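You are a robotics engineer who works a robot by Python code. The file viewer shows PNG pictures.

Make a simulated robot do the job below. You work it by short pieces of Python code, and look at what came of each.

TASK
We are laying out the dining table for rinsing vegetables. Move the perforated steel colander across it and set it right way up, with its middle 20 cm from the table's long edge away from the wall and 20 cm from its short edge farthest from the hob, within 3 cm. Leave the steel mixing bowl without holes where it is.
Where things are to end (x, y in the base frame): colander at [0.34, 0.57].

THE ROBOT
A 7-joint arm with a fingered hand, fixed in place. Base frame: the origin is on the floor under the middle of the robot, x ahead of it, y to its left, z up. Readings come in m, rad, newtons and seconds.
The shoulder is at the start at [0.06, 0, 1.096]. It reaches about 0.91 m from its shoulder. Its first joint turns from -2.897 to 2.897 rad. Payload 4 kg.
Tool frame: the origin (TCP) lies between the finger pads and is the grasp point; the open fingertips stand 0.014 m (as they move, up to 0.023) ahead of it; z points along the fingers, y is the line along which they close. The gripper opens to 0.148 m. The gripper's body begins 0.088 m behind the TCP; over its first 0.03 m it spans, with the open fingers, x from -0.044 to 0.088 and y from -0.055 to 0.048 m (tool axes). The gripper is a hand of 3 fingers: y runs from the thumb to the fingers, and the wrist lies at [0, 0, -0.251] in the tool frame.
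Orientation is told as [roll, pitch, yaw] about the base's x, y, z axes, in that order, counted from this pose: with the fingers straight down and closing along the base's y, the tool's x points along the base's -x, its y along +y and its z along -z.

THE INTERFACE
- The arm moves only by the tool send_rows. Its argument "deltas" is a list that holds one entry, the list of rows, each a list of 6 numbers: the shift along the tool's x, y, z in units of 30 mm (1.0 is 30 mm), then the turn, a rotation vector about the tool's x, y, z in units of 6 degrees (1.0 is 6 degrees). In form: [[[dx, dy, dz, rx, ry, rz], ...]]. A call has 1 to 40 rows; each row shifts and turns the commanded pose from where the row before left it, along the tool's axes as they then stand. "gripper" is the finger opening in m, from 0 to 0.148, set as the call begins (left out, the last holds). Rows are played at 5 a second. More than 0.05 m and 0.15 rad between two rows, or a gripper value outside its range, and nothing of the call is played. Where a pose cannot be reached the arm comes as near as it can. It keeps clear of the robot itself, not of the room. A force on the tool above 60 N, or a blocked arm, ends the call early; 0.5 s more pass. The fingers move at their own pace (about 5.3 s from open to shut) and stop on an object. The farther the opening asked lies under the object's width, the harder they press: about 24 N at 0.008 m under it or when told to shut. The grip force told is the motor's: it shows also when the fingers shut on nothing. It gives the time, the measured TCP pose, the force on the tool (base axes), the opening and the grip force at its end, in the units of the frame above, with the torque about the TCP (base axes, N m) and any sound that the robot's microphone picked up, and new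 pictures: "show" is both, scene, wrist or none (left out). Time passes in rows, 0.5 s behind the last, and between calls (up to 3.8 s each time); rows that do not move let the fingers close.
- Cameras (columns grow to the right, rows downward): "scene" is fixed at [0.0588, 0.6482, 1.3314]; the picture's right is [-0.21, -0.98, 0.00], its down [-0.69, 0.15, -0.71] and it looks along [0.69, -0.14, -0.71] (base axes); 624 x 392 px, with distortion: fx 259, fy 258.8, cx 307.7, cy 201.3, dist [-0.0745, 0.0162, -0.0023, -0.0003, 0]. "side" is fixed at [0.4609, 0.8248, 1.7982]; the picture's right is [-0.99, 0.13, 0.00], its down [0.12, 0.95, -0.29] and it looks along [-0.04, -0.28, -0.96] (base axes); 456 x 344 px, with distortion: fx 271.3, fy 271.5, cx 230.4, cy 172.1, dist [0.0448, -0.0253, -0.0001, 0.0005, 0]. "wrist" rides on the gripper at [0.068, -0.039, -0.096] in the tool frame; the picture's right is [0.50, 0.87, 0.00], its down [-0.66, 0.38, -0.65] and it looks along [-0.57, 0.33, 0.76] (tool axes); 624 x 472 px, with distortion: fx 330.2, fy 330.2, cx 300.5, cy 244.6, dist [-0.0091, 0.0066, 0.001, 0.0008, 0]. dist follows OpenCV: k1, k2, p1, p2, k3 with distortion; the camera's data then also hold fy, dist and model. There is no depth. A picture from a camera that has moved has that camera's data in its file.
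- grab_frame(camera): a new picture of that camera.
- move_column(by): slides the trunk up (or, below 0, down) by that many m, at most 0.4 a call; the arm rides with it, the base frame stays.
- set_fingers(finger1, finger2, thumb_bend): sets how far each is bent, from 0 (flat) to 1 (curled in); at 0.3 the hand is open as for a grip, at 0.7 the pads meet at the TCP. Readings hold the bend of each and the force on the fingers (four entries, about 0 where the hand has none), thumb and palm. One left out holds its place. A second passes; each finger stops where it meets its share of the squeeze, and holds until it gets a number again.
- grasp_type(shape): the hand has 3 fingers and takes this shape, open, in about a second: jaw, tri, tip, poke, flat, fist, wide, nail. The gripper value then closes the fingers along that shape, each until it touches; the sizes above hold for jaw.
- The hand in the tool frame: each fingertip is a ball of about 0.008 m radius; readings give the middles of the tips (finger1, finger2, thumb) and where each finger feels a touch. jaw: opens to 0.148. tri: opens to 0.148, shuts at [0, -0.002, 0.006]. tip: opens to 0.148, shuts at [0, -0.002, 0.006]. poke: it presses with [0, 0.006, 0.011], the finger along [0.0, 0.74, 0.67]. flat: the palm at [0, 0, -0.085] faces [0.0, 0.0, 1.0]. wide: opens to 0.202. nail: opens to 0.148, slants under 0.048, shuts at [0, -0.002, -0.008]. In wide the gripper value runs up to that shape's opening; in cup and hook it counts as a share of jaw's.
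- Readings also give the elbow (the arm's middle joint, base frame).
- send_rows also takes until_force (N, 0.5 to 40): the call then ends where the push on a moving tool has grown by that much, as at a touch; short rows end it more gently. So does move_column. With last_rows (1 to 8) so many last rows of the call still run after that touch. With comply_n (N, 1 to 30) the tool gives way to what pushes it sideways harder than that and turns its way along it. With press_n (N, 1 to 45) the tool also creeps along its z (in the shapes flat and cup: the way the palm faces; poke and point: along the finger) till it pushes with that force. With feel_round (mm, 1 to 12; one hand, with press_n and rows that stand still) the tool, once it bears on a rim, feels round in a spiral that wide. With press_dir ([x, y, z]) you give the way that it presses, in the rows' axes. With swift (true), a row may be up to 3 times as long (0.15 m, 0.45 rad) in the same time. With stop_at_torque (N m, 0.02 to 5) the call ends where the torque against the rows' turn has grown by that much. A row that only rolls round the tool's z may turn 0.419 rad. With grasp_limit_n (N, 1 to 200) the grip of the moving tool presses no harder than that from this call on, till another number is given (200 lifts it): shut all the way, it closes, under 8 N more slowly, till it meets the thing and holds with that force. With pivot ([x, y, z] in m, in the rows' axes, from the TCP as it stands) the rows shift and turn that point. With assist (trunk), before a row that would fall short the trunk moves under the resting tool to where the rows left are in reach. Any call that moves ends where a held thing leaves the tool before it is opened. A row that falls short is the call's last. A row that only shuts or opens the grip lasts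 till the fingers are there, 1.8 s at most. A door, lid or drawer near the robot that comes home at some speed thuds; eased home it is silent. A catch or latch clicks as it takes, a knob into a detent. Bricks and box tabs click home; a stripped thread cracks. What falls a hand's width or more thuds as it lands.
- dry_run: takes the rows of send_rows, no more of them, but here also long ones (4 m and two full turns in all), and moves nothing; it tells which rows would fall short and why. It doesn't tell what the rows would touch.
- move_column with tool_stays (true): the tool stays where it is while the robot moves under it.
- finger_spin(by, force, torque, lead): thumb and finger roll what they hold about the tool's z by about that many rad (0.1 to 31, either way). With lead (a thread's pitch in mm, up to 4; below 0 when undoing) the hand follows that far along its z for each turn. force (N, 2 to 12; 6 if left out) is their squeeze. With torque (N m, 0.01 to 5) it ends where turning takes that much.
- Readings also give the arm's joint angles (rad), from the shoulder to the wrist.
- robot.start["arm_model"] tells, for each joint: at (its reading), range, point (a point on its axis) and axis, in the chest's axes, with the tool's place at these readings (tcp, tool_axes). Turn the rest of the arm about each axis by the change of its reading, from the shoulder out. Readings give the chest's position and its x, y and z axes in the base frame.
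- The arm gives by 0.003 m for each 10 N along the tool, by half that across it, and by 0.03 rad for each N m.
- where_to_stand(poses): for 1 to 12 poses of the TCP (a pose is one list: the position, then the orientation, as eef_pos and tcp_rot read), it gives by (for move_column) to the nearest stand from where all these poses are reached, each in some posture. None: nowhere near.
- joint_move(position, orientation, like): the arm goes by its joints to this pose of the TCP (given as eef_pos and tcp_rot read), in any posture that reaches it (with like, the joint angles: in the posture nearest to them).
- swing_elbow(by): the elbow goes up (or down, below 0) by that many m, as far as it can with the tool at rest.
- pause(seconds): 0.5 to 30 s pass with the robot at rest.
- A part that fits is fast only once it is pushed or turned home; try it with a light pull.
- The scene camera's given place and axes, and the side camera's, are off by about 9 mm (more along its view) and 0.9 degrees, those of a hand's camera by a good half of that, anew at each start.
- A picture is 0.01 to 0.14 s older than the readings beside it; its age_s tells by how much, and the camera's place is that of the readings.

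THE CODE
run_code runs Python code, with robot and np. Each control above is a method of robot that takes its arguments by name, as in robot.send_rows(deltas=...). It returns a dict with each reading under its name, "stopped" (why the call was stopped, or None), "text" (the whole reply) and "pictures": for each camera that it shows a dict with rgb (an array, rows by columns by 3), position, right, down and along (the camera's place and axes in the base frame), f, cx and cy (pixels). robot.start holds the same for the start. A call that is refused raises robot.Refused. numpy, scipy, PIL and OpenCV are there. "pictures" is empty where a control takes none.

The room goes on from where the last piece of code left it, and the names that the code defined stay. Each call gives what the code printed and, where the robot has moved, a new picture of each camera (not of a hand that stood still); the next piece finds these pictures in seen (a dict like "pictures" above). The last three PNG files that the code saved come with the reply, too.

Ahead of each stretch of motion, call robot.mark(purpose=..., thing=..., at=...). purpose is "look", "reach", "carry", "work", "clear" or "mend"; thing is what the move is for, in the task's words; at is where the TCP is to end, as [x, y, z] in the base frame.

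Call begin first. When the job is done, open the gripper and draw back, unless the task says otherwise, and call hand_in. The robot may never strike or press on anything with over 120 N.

Request:
begin()

```text
The code runs in /workdir/runs/start0.
clock: 0.0
eef_pos: [0.2263, 0.2965, 1.0403]
tcp_rot: [0.001, -0.002, 0.0]
wrist_force: [0.1, -0.4, 0.8]
moment: [0.01, 0.0, 0.02]
grip_width: 0.1478
grip_force: 0.1
shape: jaw
bend: [0.3, 0.3, 0.3]
finger forces: [0.1, 0.1, 0.0, 0.0, 0.0, 0.1]
fingertips: [[0.0711, 0.0408, 0.0058], [-0.0707, 0.0413, 0.0064], [-0.0002, -0.0815, 0.006]]
joint angles: [-1.0, 0.028, 0.059, 2.105, -0.002, 1.009, -0.51]
elbow: [0.0828, 0.0398, 1.4327]
trunk travel left (down, up): [-0.531, 0.059]
chest position: [0.0004, 0.0006, 1.0963]
chest axes: [[1.0, 0.0002, 0.0], [-0.0002, 1.0, -0.0001], [0.0, 0.0001, 1.0]]
at 0 s; pictures: scene, wrist, side
```

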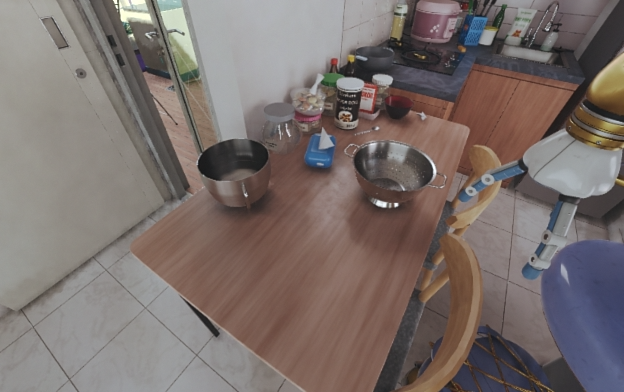

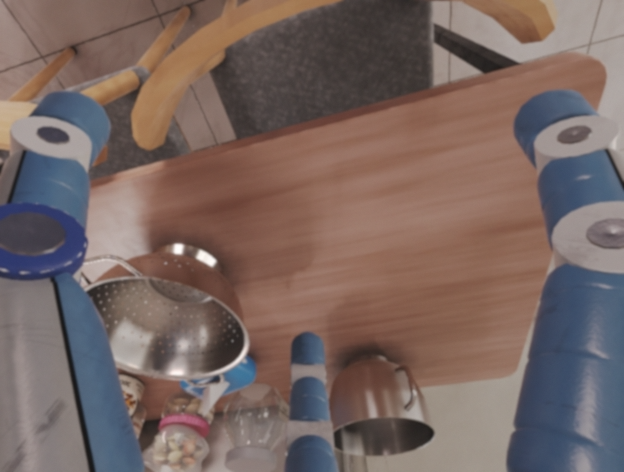

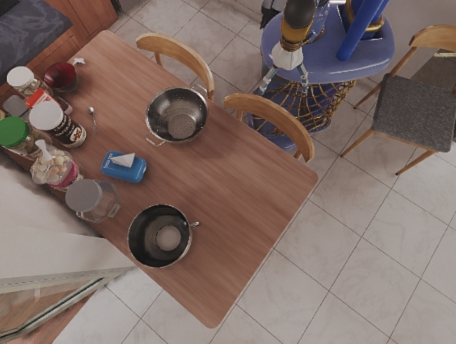

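```python
import cv2
from PIL import Image
S=robot.start
print(S.keys())
print(S['arm_model'])
for k,p in S['pictures'].items():
    print(k,{a:b for a,b in p.items() if a!='rgb'})
def up(p,name,box=None,s=3):
    im=p['rgb']
    if box: im=im[box[1]:box[3],box[0]:box[2]]
    im=cv2.resize(np.ascontiguousarray(im),None,fx=s,fy=s,interpolation=cv2.INTER_CUBIC)
    Image.fromarray(im).save(name)
for k,p in S['pictures'].items(): up(p,k+'.png',None,3 if k=='side' else 2.5)
```

```text
dict_keys(['stopped', 'text', 'clock', 'eef_pos', 'tcp_rot', 'wrist_force', 'moment', 'grip_width', 'grip_force', 'shape', 'bend', 'finger forces', 'fingertips', 'joint angles', 'elbow', 'trunk travel left (down, up)', 'chest position', 'chest axes', 'pictures', 'arm_model'])
{'at': [-1.00025, 0.02793, 0.06021, 2.10539, -0.00209, 1.00845, -0.50964], 'range': [[-2.86234, 2.86234], [-1.46608, 2.05949], [-2.56563, 2.56563], [0.03491, 2.56563], [-2.86234, 2.86234], [-2.00713, 2.00713], [-3.00197, 3.00197]], 'point': [[0.06, -0.0001, -0.1617], [0.06, -0.0001, 0.0002], [0.0615, 0.0022, 0.1011], [0.0829, 0.0395, 0.3357], [0.1352, 0.1329, 0.3114], [0.2259, 0.2954, 0.1941], [0.2259, 0.2954, 0.1241]], 'axis': [[0.0, 0.0001, -1.0], [-0.8416, 0.5401, 0.0001], [0.0151, 0.0233, 0.9996], [-0.8725, 0.4885, 0.0018], [0.4125, 0.7387, -0.5331], [-0.8731, 0.4876, 0.0], [0.0, 0.0001, -1.0]], 'slides': [False, False, False, False, False, False, False], 'tcp': [0.2259, 0.2954, -0.0565], 'tool_axes': [[-1.0, -0.0002, 0.0], [-0.0002, 1.0, 0.0001], [0.0, 0.0001, -1.0]]}
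scene {'position': array([0.0588, 0.6482, 1.3314]), 'right': array([-0.2053, -0.9787,  0.    ]), 'down': array([-0.6933,  0.1454, -0.7058]), 'along': array([ 0.6908, -0.1449, -0.7084]), 'f': 259.0, 'cx': 307.7, 'cy': 201.3, 'fy': 258.8, 'dist': array([-0.0745,  0.0162, -0.0023, -0.0003,  0.    ]), 'model': 'radial', 'age_s': 0.121}
wrist {'position': array([0.1581, 0.2576, 1.1354]), 'right': array([-5.022e-01,  8.647e-01,  1.000e-04]), 'down': array([0.6542, 0.3798, 0.6541]), 'along': array([ 0.5655,  0.3285, -0.7565]), 'f': 330.2, 'cx': 300.5, 'cy': 244.6, 'fy': 330.2, 'dist': array([-0.0091,  0.0066,  0.001 ,  0.0008,  0.    ]), 'model': 'radial', 'age_s': 0.119}
side {'position': array([0.4609, 0.8248, 1.7982]), 'right': array([-0.9916,  0.1295,  0.    ]), 'down': array([ 0.124 ,  0.9499, -0.2869]), 'along': array([-0.0371, -0.2845, -0.958 ]), 'f': 271.3, 'cx': 230.4, 'cy': 172.1, 'fy': 271.5, 'dist': array([ 0.0448, -0.0253, -0.0001,  0.0005,  0.    ]), 'model': 'radial', 'age_s': 0.122}
at 0 s; pictures: scene.png, wrist.png, side.png
```

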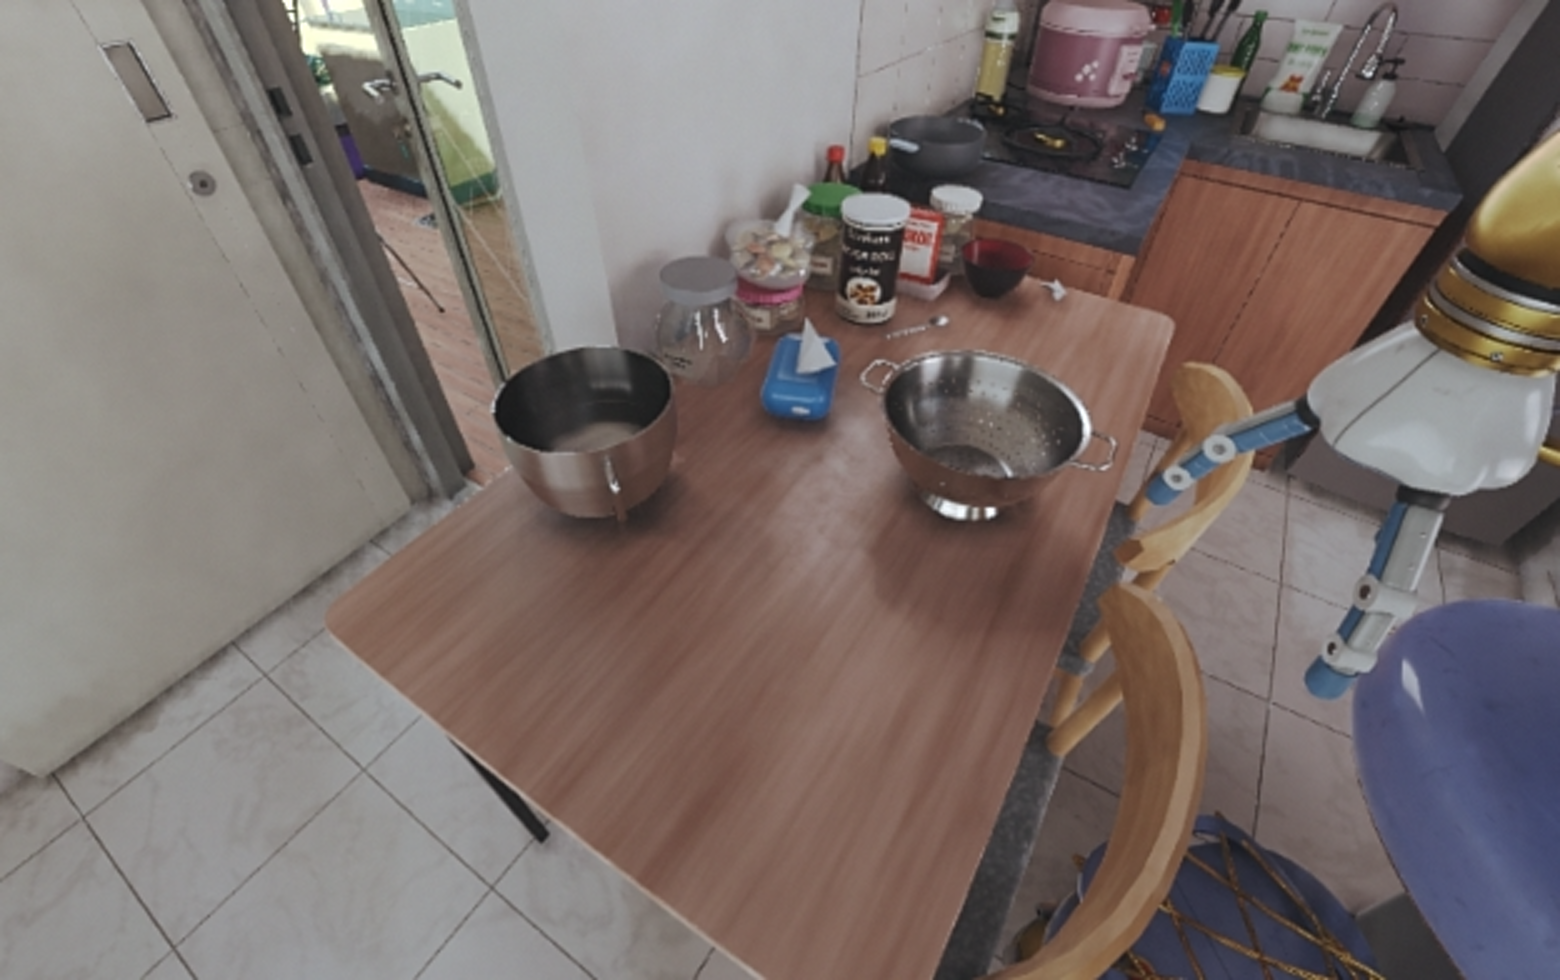

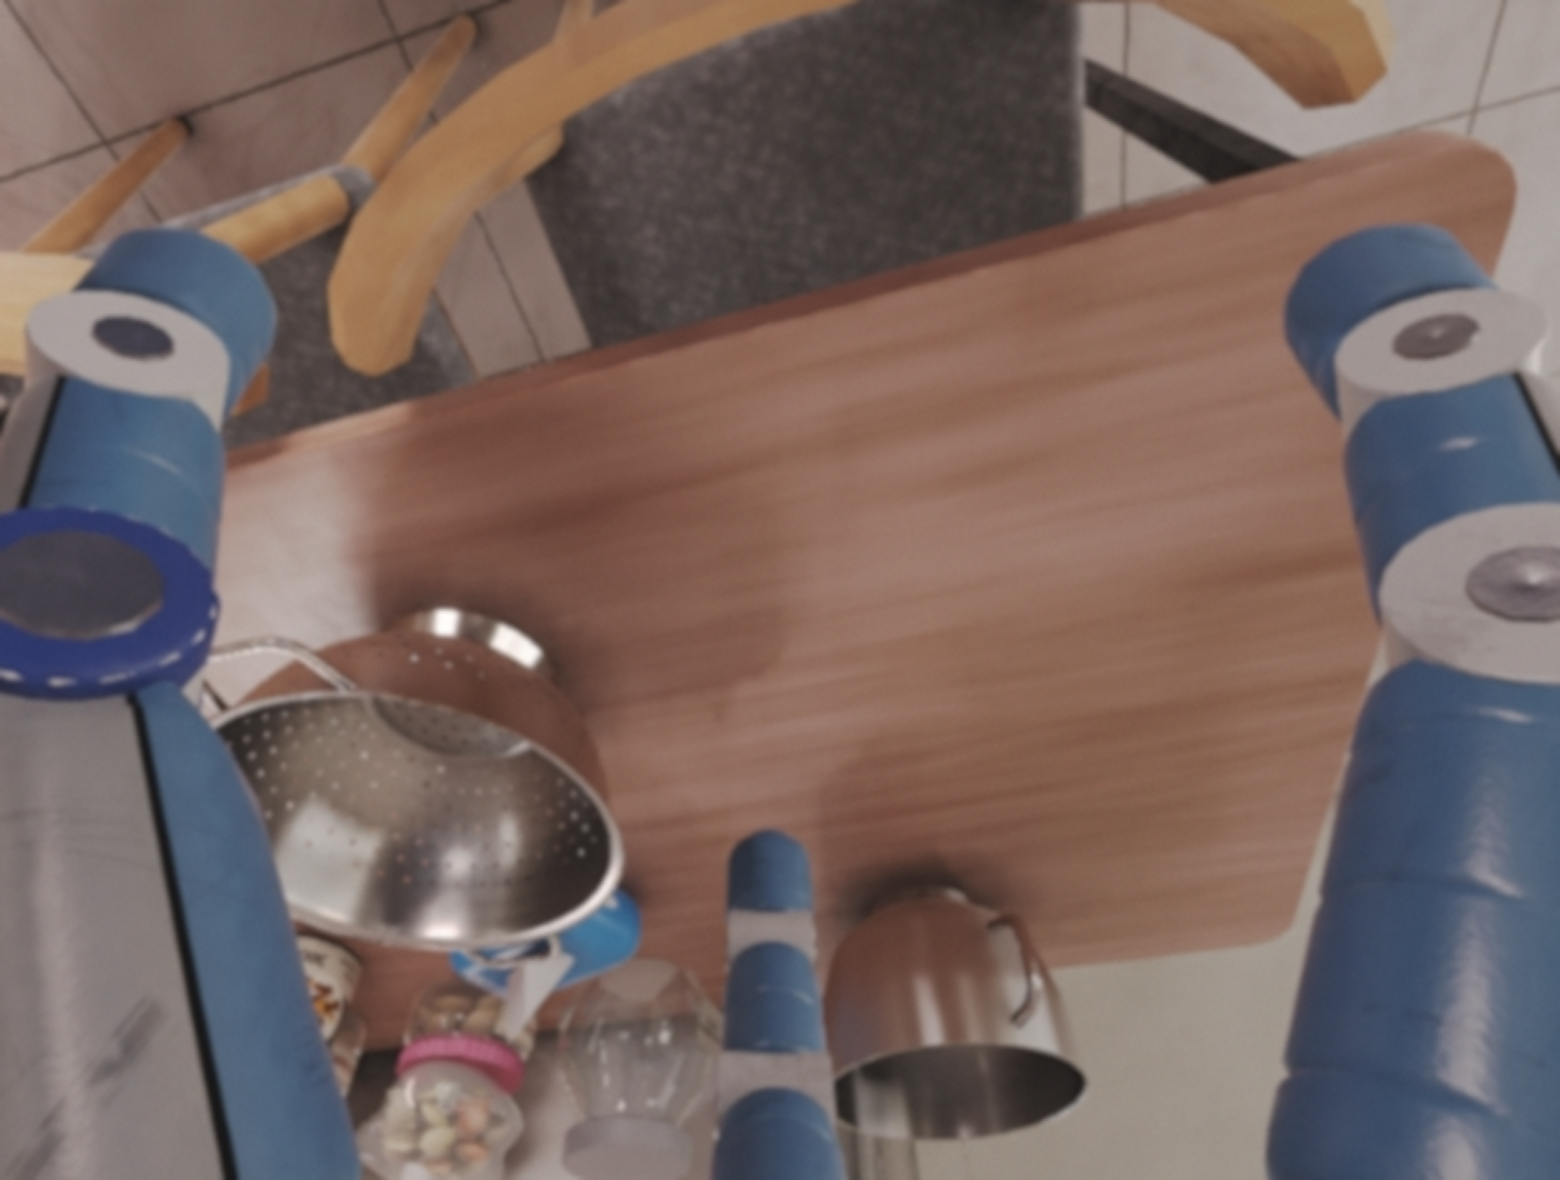

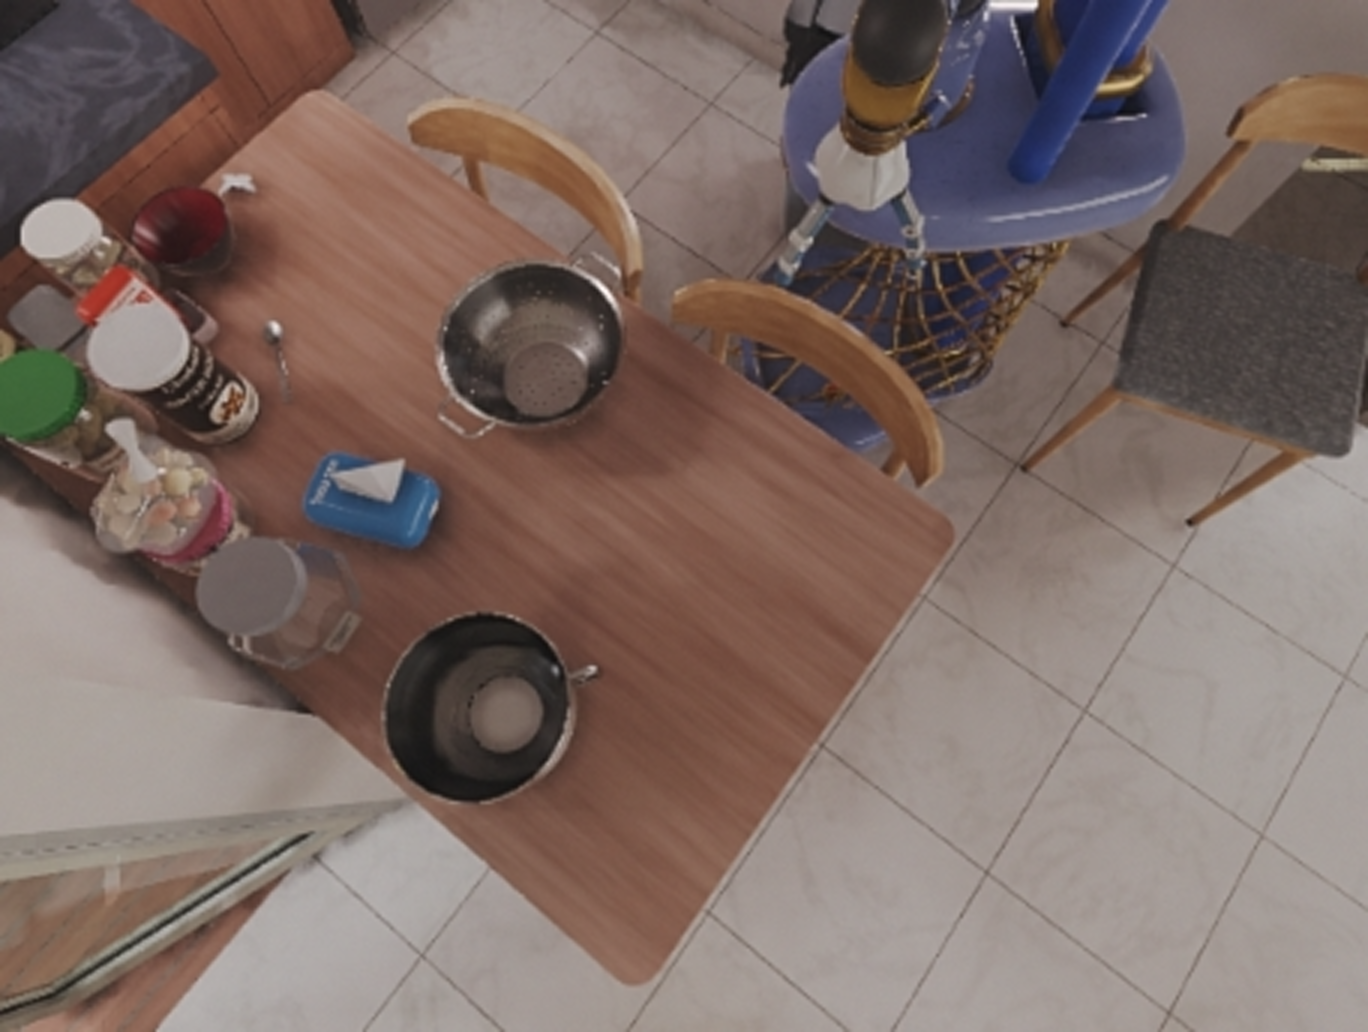

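```python
P0=S['pictures']
up(P0['scene'],'a.png',(335,125,460,220),10)
up(P0['side'],'b.png',(135,75,220,155),12)
up(P0['wrist'],'c.png',(70,230,270,400),6)
def K(p): return np.array([[p['f'],0,p['cx']],[0,p['fy'],p['cy']],[0,0,1.]])
def Rc(p): return np.array([p['right'],p['down'],p['along']])
def ray(p,uv):
    uv=np.array(uv,float).reshape(-1,1,2)
    n=cv2.undistortPointsIter(uv,K(p),np.array(p['dist'],float),None,None,(3,100,1e-9)).reshape(-1,2)
    d=np.c_[n,np.ones(len(n))]@Rc(p)
    return d/np.linalg.norm(d,axis=1,keepdims=True)
def onz(p,uv,z):
    d=ray(p,uv); o=np.array(p['position'])
    return o+d*((z-o[2])/d[:,2:3])
def proj(p,X):
    X=(np.array(X,float).reshape(-1,3)-p['position'])@Rc(p).T
    return cv2.projectPoints(X,np.zeros(3),np.zeros(3),K(p),np.array(p['dist'],float))[0].reshape(-1,2)
def tri(obs):
    A=np.zeros((3,3));b=np.zeros(3)
    for p,uv in obs:
        d=ray(p,uv)[0];M=np.eye(3)-np.outer(d,d);A+=M;b+=M@p['position']
    X=np.linalg.solve(A,b)
    return X,[np.round(proj(p,X)[0]-uv,1) for p,uv in obs]
f=lambda x,y,s:((x+.5)/s-.5,(y+.5)/s-.5)
print(tri([(P0['scene'],f(326,620,2.5)),(P0['side'],f(635,986,3)),(P0['wrist'],f(1288,935,2.5))]))
print(tri([(P0['scene'],f(1172,318,2.5)),(P0['side'],f(316,90,3))]))
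print(tri([(P0['wrist'],f(1495,150,2.5)),(P0['side'],f(954,530,3))]))
print(tri([(P0['scene'],f(940,321,2.5)),(P0['side'],f(272,330,3))]))
```

```text
(array([0.54979721, 1.05606005, 0.74710806]), [array([-2.2,  0.4]), array([ 2.1, -0.4]), array([-4.9,  0.7])])
(array([ 0.90124156, -0.23985507,  0.77754259]), [array([-2.5,  0.9]), array([ 0.3, -2.3])])
(array([0.07010137, 0.57329397, 0.73741722]), [array([-2.4,  1.4]), array([ 0.5, -0. ])])
(array([0.96528152, 0.16984964, 0.77813971]), [array([-1.5,  0.6]), array([-0.1, -1.6])])
at 0 s; pictures: a.png, b.png, c.png
```

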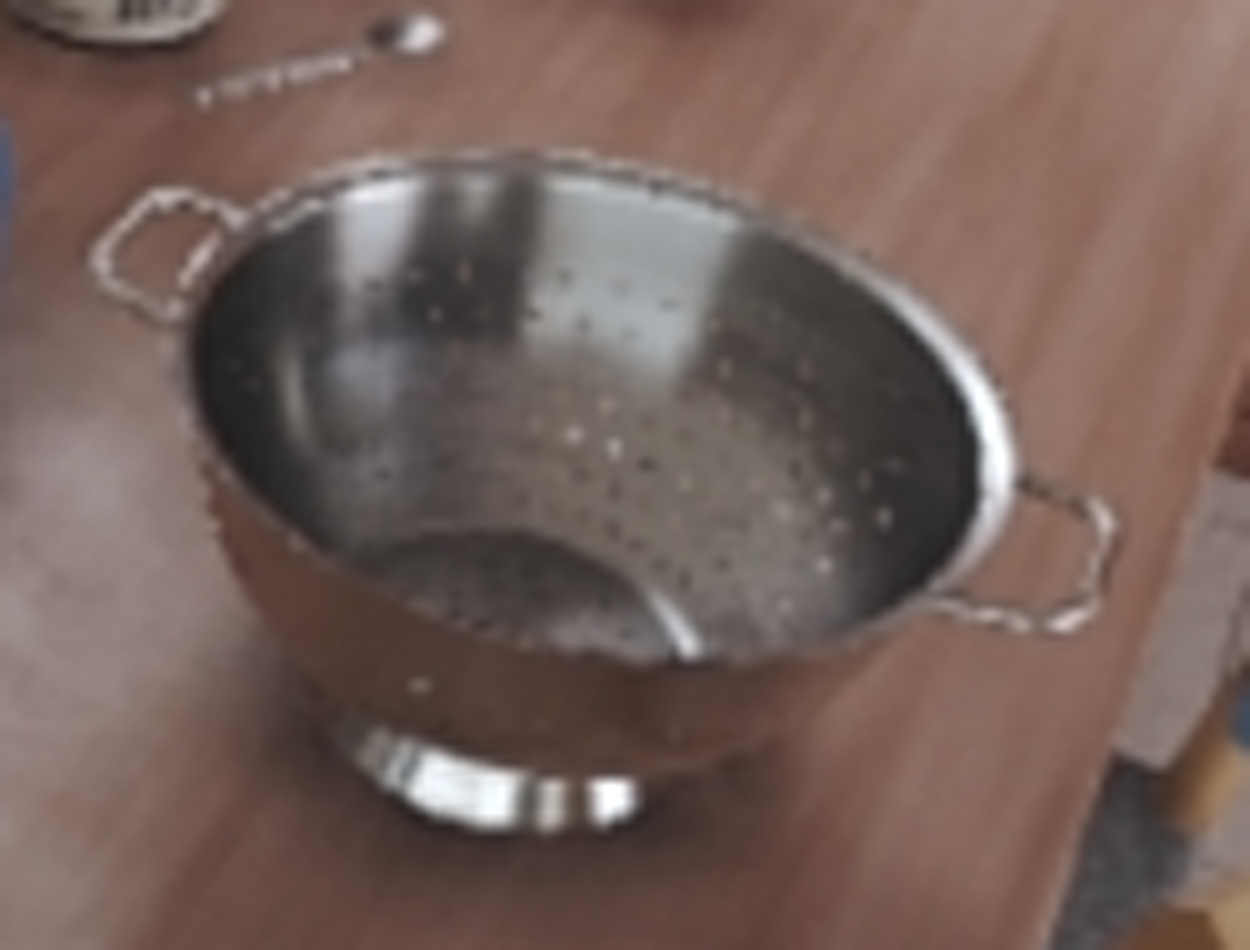

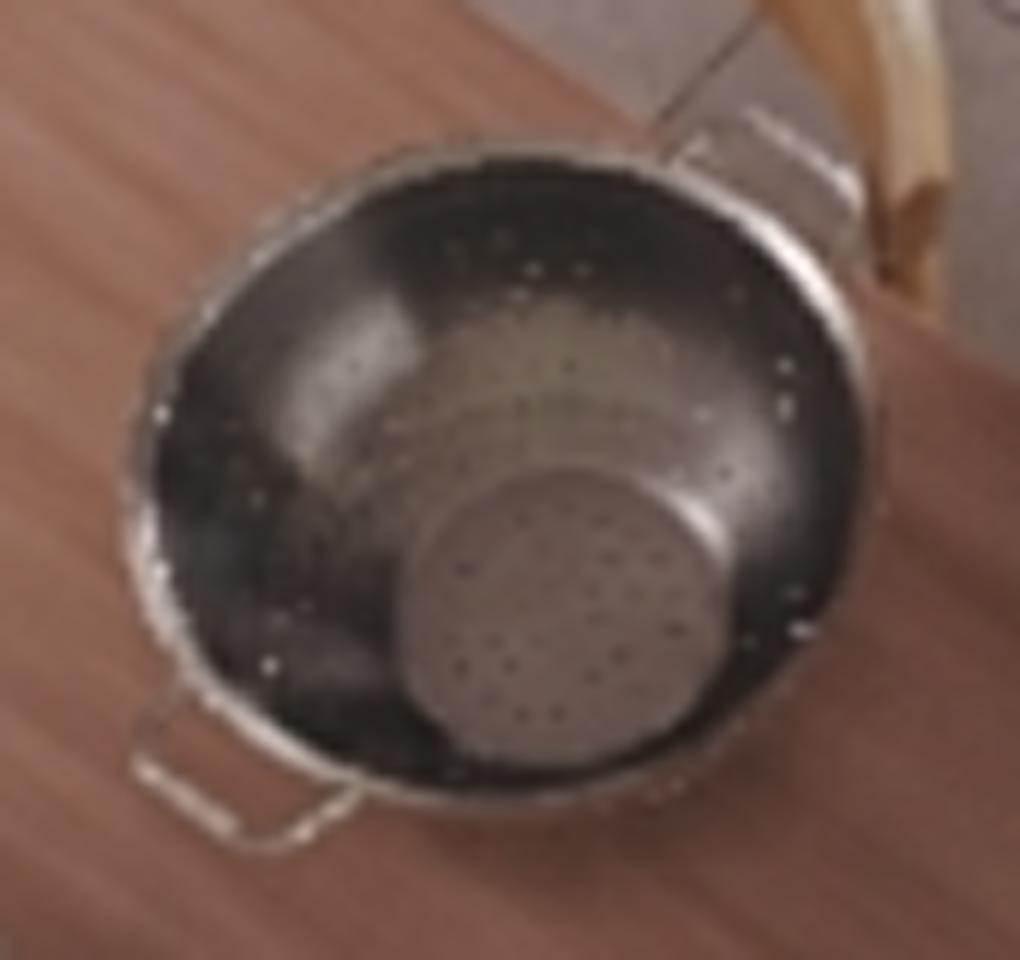

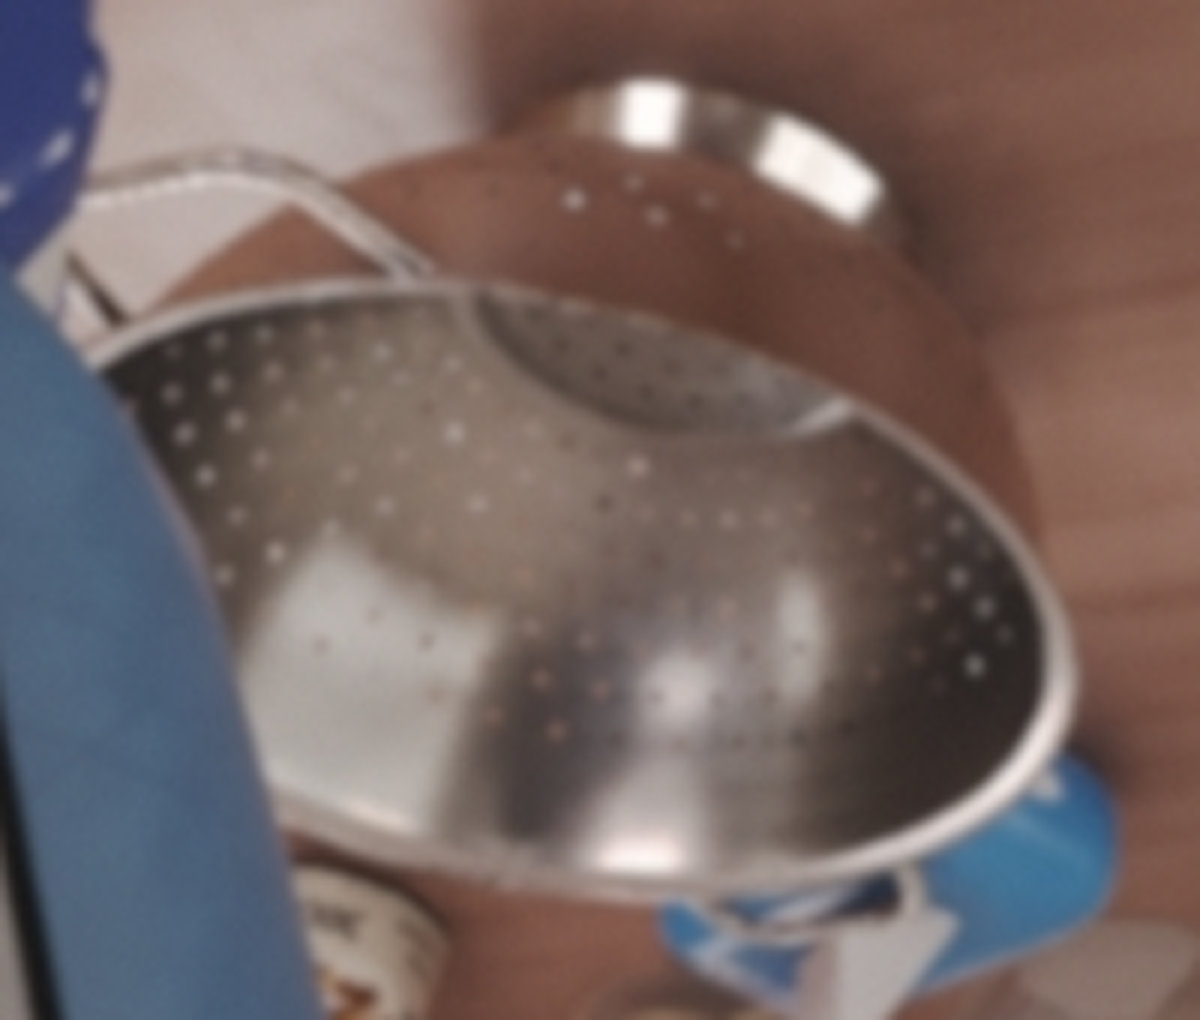

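```python
from scipy.optimize import least_squares
from scipy.spatial.transform import Rotation as Rot
from scipy.ndimage import map_coordinates, gaussian_filter
def g(pts,o,s): return (np.array(pts,float)+.5)/s-.5+np.array(o)
rim={'scene':g([(178,370),(205,265),(270,200),(380,160),(520,150),(660,172),(800,225),(920,305),(995,395),(1018,470),(995,550),(900,628),(780,662),(650,665),(500,640),(380,595),(270,525),(205,450)],(335,125),10),
'side':g([(510,138),(400,155),(290,215),(190,310),(135,420),(124,530),(150,630),(220,722),(320,783),(480,814),(620,790),(740,725),(830,620),(878,480),(865,350),(810,245),(720,180),(610,145)],(135,75),12),
'wrist':g([(100,345),(200,298),(330,277),(480,277),(620,297),(760,345),(880,410),(990,505),(1055,600),(1078,690),(1045,775),(960,840),(850,882),(680,903),(520,892),(390,865),(290,830)],(70,230),6)}
foot={'scene':g([(345,750),(390,795),(440,820),(500,832),(560,833),(620,824)],(335,125),10),
'wrist':g([(570,92),(620,78),(680,78),(740,95),(800,120),(850,155),(885,190)],(70,230),6)}
bottom={'side':g([(565,465),(470,495),(410,560),(398,630),(440,730),(540,768),(650,740),(720,660),(733,570),(680,495)],(135,75),12)}
# edge refine
def edge(p,a,b,n=14,w=3):
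    im=p['rgb'].astype(float); ch=im[...,0]-0.5*(im[...,1]+im[...,2])
    a=np.array(a);b=np.array(b);t=(b-a)/np.linalg.norm(b-a);nn=np.array([-t[1],t[0]])
    out=[]
    for u in np.linspace(0,1,n):
        c=a+(b-a)*u; s=np.arange(-w,w+.01,.1)
        v=np.mean([map_coordinates(ch,[(c[1]+k*t[1]+s*nn[1]),(c[0]+k*t[0]+s*nn[0])],order=3,mode='nearest') for k in range(-2,3)],0)
        d=np.abs(np.gradient(gaussian_filter(v,5)));out.append(c+s[np.argmax(d)]*nn)
    return np.array(out)
E={'near':[('scene',edge(P0['scene'],f(1168,345,2.5),f(940,965,2.5))),('side',edge(P0['side'],f(345,102,3),f(550,250,3),8)),('side',edge(P0['side'],f(650,315,3),f(930,505,3),8)),('wrist',edge(P0['wrist'],f(260,447,2.5),f(1380,140,2.5),w=5))],
'short':[('scene',edge(P0['scene'],f(345,648,2.5),f(740,965,2.5))),('side',edge(P0['side'],f(942,562,3),f(668,962,3))),('wrist',edge(P0['wrist'],f(1372,660,2.5),f(1300,905,2.5),5,3))],
'far':[('scene',edge(P0['scene'],f(345,595,2.5),f(500,477,2.5),6)),('side',edge(P0['side'],f(610,972,3),f(430,815,3),8)),('wrist',edge(P0['wrist'],f(1070,966,2.5),f(1250,944,2.5),6))],
'hob':[('scene',edge(P0['scene'],f(1070,289,2.5),f(1150,309,2.5),4,1)),('side',edge(P0['side'],f(295,102,3),f(215,172,3),4,1))]}
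for k in P0:
    s=3; im=cv2.resize(P0[k]['rgb'],None,fx=s,fy=s,interpolation=cv2.INTER_CUBIC)
    for e in E.values():
        for c,pts in e:
            if c==k:
                for q in pts: cv2.circle(im,tuple(int(round(v)) for v in (q+.5)*s-.5),2,(0,255,0),-1)
    tips=np.array(S['eef_pos'])+np.array(S['fingertips'])*[-1,1,-1]
    for q in proj(P0[k],tips): cv2.circle(im,tuple(int(round(v)) for v in (q+.5)*s-.5),4,(255,0,0),1)
    Image.fromarray(im).save(k+'.png')
```

```text
at 0 s; pictures: scene.png, wrist.png, side.png
```

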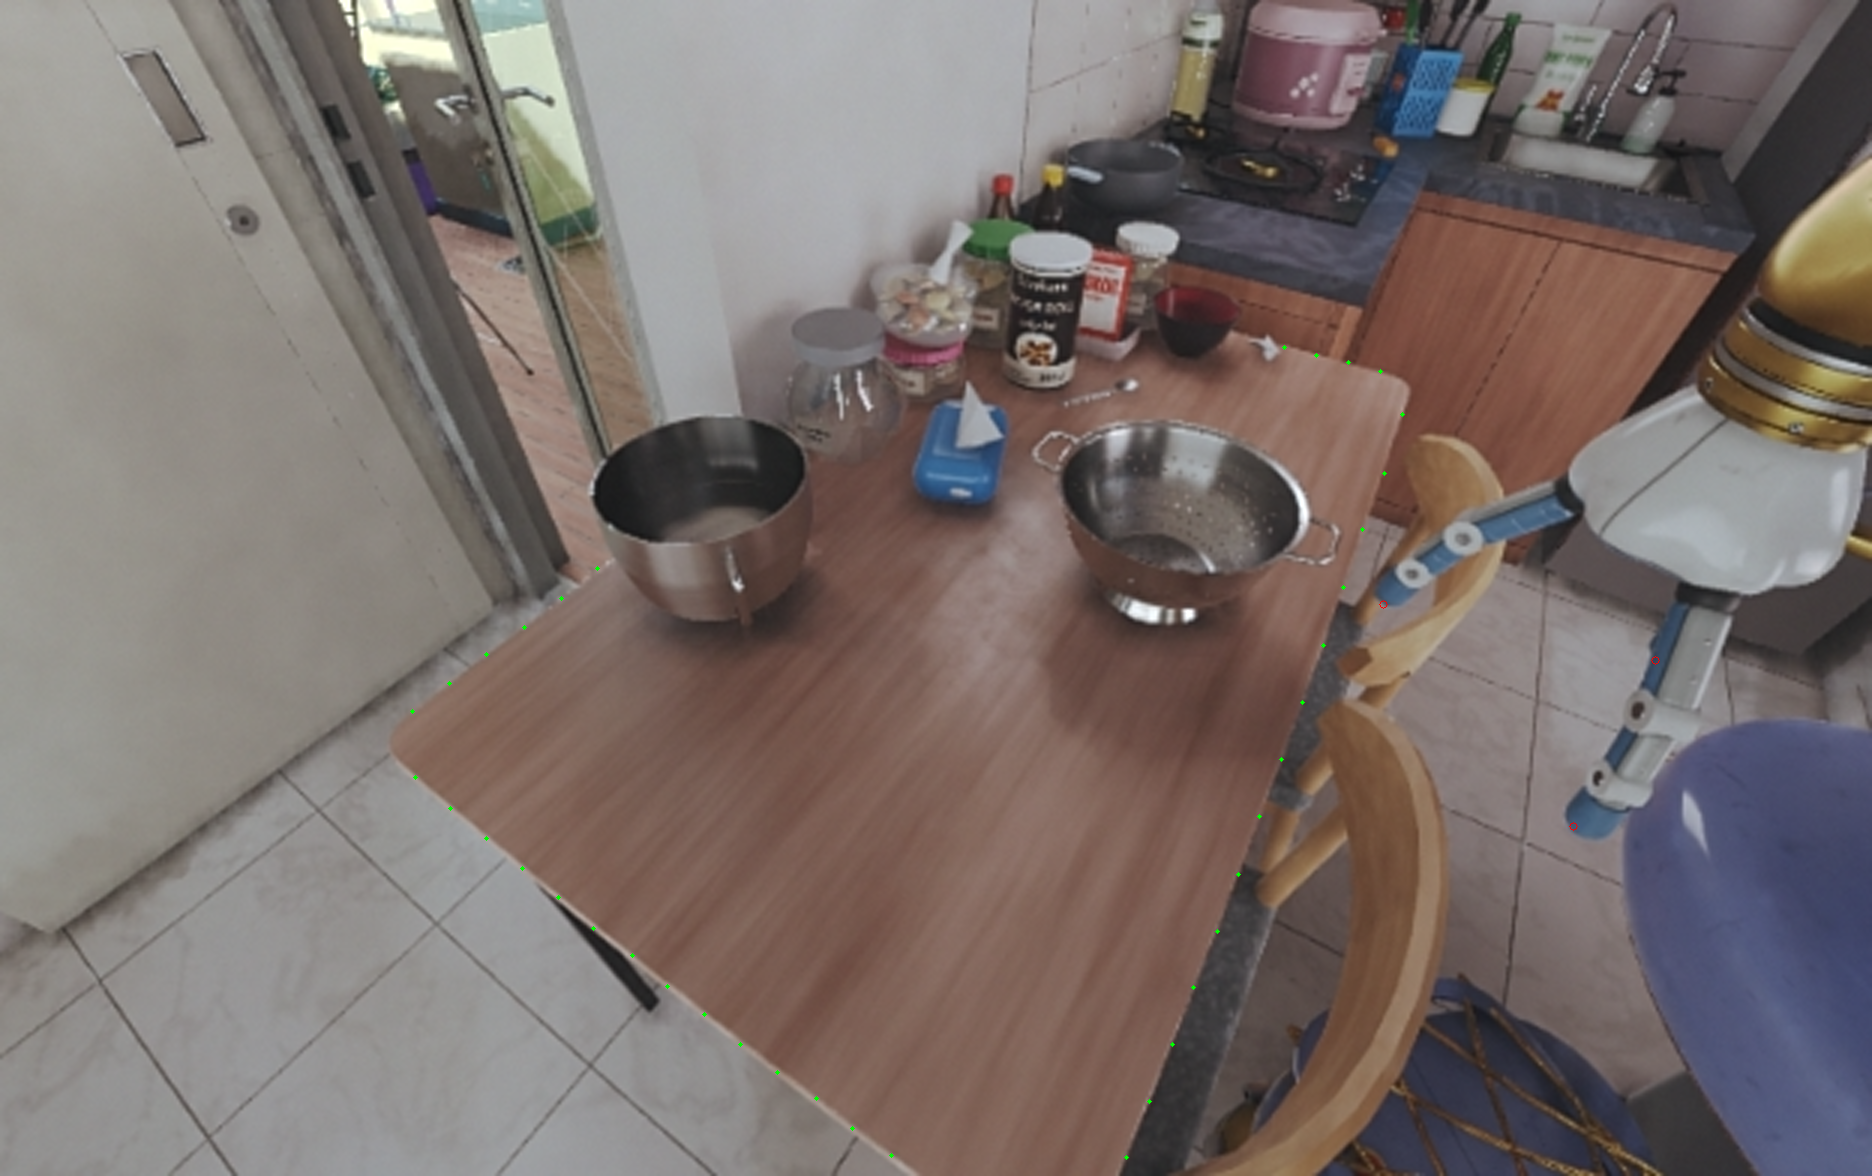

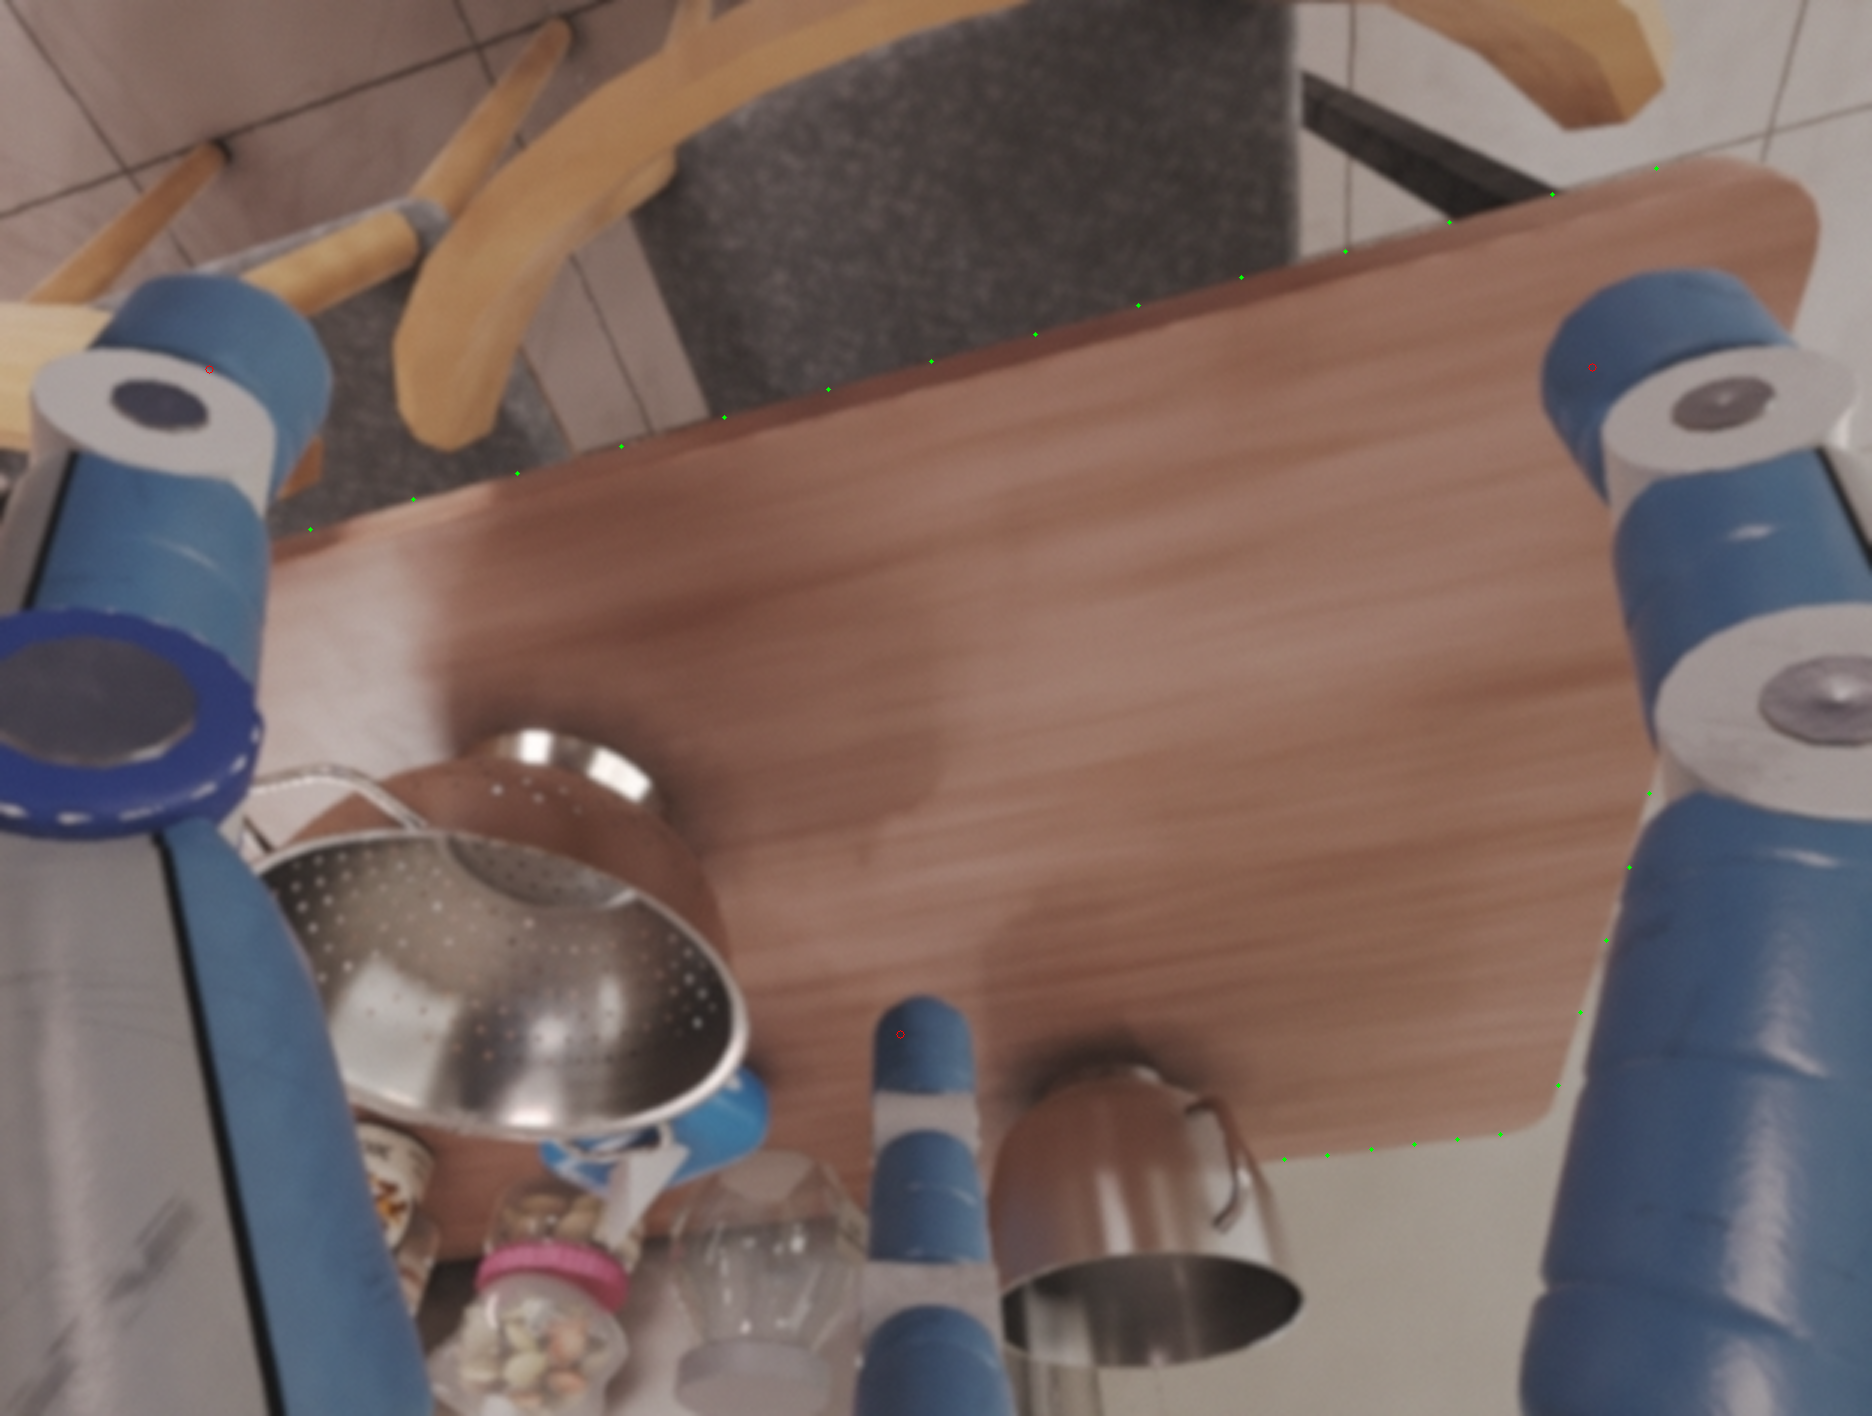

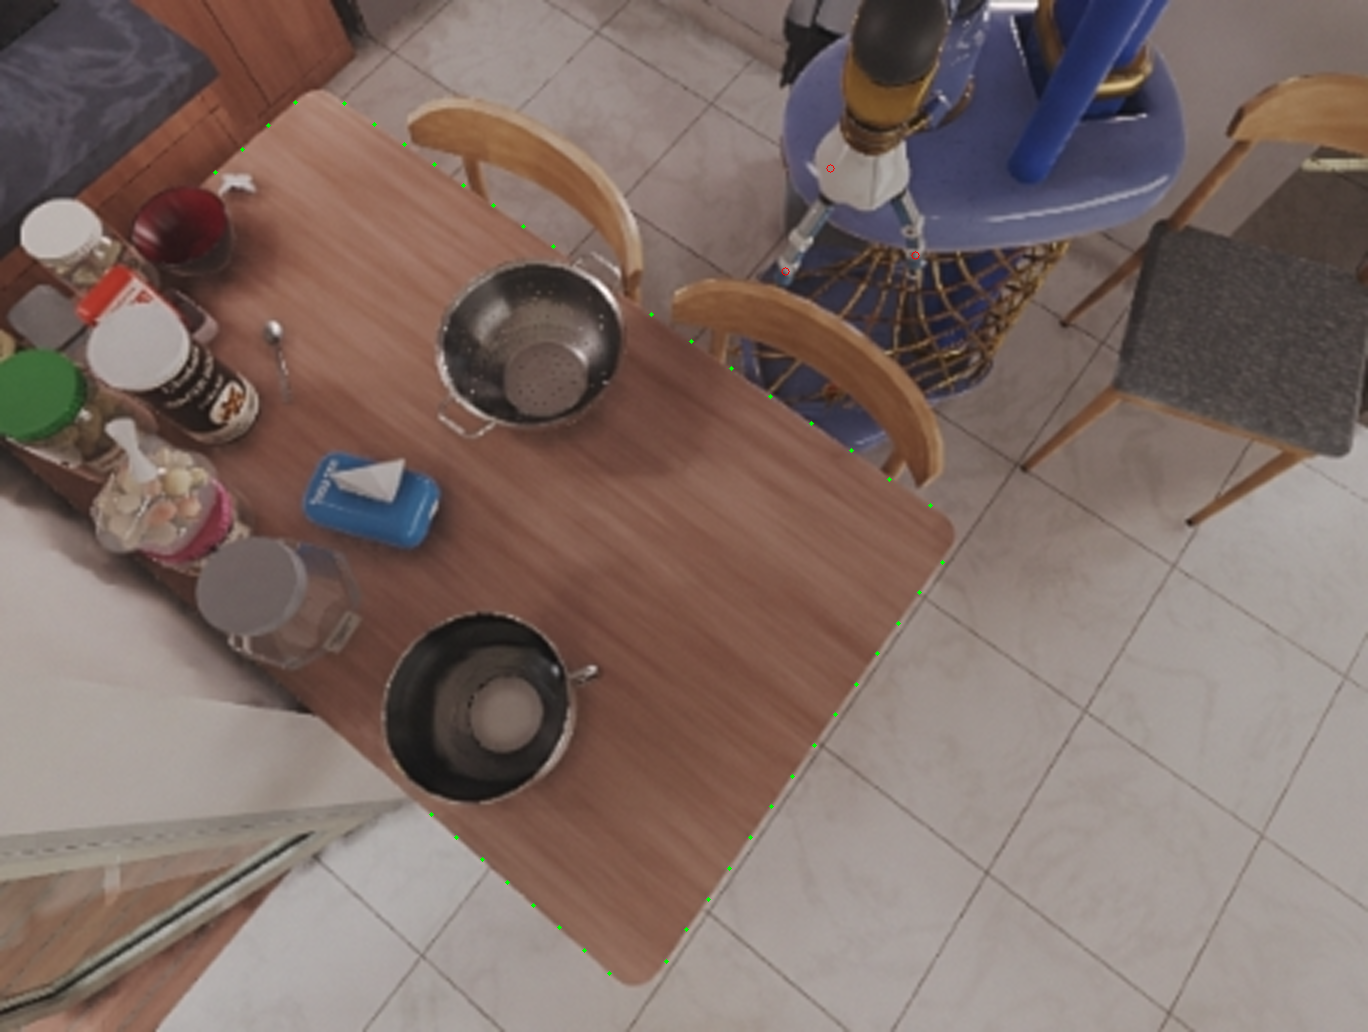

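```python
names=['scene','side','wrist']
def adj(p,d):
    q=dict(p); R=Rot.from_rotvec(d[3:]).as_matrix()
    q['position']=np.array(p['position'])+d[:3]
    for a in('right','down','along'): q[a]=R@p[a]
    return q
pts_common=[ # handle corners
 [('scene',g((98,262),(335,125),10)),('side',g((262,848),(135,75),12)),('wrist',g((912,915),(70,230),6))],
 [('scene',g((170,193),(335,125),10)),('side',g((135,755),(135,75),12)),('wrist',g((760,938),(70,230),6))],
 [('scene',g((1068,625),(335,125),10)),('side',g((858,195),(135,75),12)),('wrist',g((245,160),(70,230),6))],
 [('scene',f(940,321,2.5)),('side',f(272,330,3))],
 [('scene',f(875,208,2.5)),('side',f(138,346,3))],
 [('scene',f(957,195,2.5)),('side',f(60,229,3))],
 [('scene',f(698,273,2.5)),('side',f(247,586,3))],
 [('scene',f(807,318,2.5)),('side',f(404,459,3)),('wrist',f(574,955,2.5))][:2],
]
tipobs=[('scene',f(1592,815,3),tips[0]),('scene',f(1392,591,3),tips[1]),('side',f(783,277,3),tips[1])]
def res(x,show=False):
    C={n:adj(P0[n],x[6*i:6*i+6]) for i,n in enumerate(names)}
    cx,cy,zr,R,zt,rf,tx,ty,th,W,L,tk,zb,rb=x[18:]
    r=[]
    for i,n in enumerate(names):
        k=.55 if n=='wrist' else 1
        r+=list(x[6*i:6*i+3]/(.006*k))+list(x[6*i+3:6*i+6]/(.010*k))
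    def sc(n,X): return C[n]['f']/np.linalg.norm(X-C[n]['position'],axis=1)
    for D,z,rr in((rim,zr,R),(foot,zt,rf),(bottom,zb,rb)):
        for n,uv in D.items():
            X=onz(C[n],uv,z); e=(np.hypot(X[:,0]-cx,X[:,1]-cy)-rr)*sc(n,X);r+=list(e/.8)
            if show: print(n,np.round(e,1))
    u=np.array([np.cos(th),np.sin(th)]);v=np.array([u[1],-u[0]])
    for key,(nn,off) in dict(near=(u,0),far=(u,W),short=(v,0),hob=(v,L)).items():
        for n,uv in E[key]:
            X=onz(C[n],uv,zt-(tk if (key,n)==('near','wrist') else 0));e=((X[:,:2]-[tx,ty])@nn-off)*sc(n,X);r+=list(e/1.2)
            if show: print(key,n,np.round(e,1))
    r.append((tk-.018)/.005)
    for o in pts_common:
        A=np.zeros((3,3));b=np.zeros(3)
        for n,uv in o:
            d=ray(C[n],uv)[0];M=np.eye(3)-np.outer(d,d);A+=M;b+=M@C[n]['position']
        X=np.linalg.solve(A,b)
        e=np.concatenate([proj(C[n],X)[0]-uv for n,uv in o]);r+=list(e/1.2)
        if show: print(np.round(X,3),np.round(e,1))
    for n,uv,X in tipobs:
        e=proj(C[n],X)[0]-uv;r+=list(e/2.5)
        if show: print('tip',np.round(e,1))
    return np.array(r)
x0=np.r_[np.zeros(18),.6,.28,.87,.12,.75,.05,.06,.57,.78,.7,1.2,.018,.77,.05]
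sol=least_squares(res,x0,x_scale=.01,diff_step=None)
res(sol.x,True)
sd=np.sqrt(np.diag(np.linalg.inv(sol.jac.T@sol.jac)))
print(np.round(sol.x[:18].reshape(3,6),4))
for n,a,b in zip('cx,cy,zr,R,zt,rf,tx,ty,th,W,L,tk,zb,rb'.split(','),sol.x[18:],sd[18:]):print(n,round(a,4),round(b,4))
cx,cy,zr,R,zt,rf,tx,ty,th,W,L,tk,zb,rb=sol.x[18:]
u=np.array([np.cos(th),np.sin(th)]);v=np.array([u[1],-u[0]])
print('target',np.array([tx,ty])+.2*u+.2*v)
```

```text
scene [-0.5 -0.6  0.2  0.4  0.4  0.  -0.5 -0.6 -0.1  0.2  0.2  0.1 -0.  -0.2
 -0.1  0.1  0.2 -0.1]
side [-0.1 -0.  -0.6 -0.4 -0.   0.4  0.7  0.7  0.4  0.1 -0.1 -0.3 -0.7 -0.5
  0.   0.8  0.4 -0. ]
wrist [-2.  -0.6 -0.2  0.7  1.8  1.2  0.1 -1.4 -1.2  0.2  0.6 -0.2 -0.1  0.
  0.2  0.6  0.3]
scene [-0.7  0.1  0.3  0.1  0.1  0.8]
wrist [-0.5  0.4  0.7 -0.2 -0.2 -0.4 -0.1]
side [-0.1 -0.2 -0.1 -0.3  0.2 -0.  -0.2 -0.2  0.5  0.4]
near scene [ 0.1 -0.3  0.4  0.1  0.1  0.1  0.1  0.2 -0.1 -0.1  0.1 -0.1 -0.3 -0.2]
near side [ 0.5  0.3  0.3  0.1  0.3  0.1  0.  -0. ]
near side [-0.1 -0.1 -0.2  0.  -0.2 -0.3  0.5 -0.1]
near wrist [-0.4 -0.8 -0.2  0.1 -0.2  0.  -0.   0.2 -0.1 -0.1  0.3  0.1  0.1  0.5]
far scene [-0.1 -0.1  0.1 -0.1 -0.2  1.2]
far side [-0.   0.1 -0.1 -0.  -0.  -0.1 -0.  -0.1]
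far wrist [-0.9 -0.  -0.1 -0.2  0.4  0.4]
short scene [ 0.1 -0.1 -0.1 -0.1  0.1 -0.4  0.4 -0.2  0.  -0.2 -0.1  0.6  0.2  0.6]
short side [-0.1  0.1  0.   0.1 -0.1 -0.  -0.1  0.   0.1 -0.   0.1  0.1  0.1 -0.1]
short wrist [-0.1 -0.8 -0.7  0.4  0.4]
hob scene [-1.  -0.2  1.   0.9]
hob side [-0.4 -0.1 -0.4  0.1]
[0.674 0.407 0.874] [ 0.   0.6 -0.2 -0.1  0.   0.8]
[0.709 0.374 0.873] [-0.3  0.   0.4  0.3 -1.6  0.6]
[0.471 0.202 0.873] [ 0.5 -0.2 -0.2  0.   1.4 -0.4]
[0.971 0.157 0.756] [ 0.2 -0.1 -0.   0.2]
[1.037 0.273 0.932] [ 0.2 -0.1  0.   0.2]
[1.174 0.063 0.889] [ 0.1 -0.1  0.   0.2]
[0.915 0.571 0.91 ] [-0.1  0.1 -0.  -0.2]
[0.735 0.457 0.93 ] [ 1.6 -0.7  0.2  1.5]
tip [-1.9 -0.6]
tip [ 0.3 -0.1]
tip [-1.2  0.1]
[[ 0.004   0.0046 -0.0039  0.0018  0.0139 -0.0054]
 [-0.0042  0.0029 -0.0003 -0.0084  0.0036  0.0014]
 [ 0.0031 -0.0008  0.0002  0.0011  0.0064 -0.0006]]
cx 0.5898 0.0039
cy 0.2875 0.0032
zr 0.876 0.0038
R 0.1193 0.001
zt 0.7492 0.005
rf 0.0599 0.0016
tx 0.0535 0.0026
ty 0.5679 0.0028
th 0.789 0.0045
W 0.6976 0.0056
L 1.2091 0.0107
tk 0.0193 0.0035
zb 0.7727 0.0055
rb 0.0584 0.0012
target [0.33630464 0.56893214]
at 0 s; pictures: none, as the robot has not moved
```

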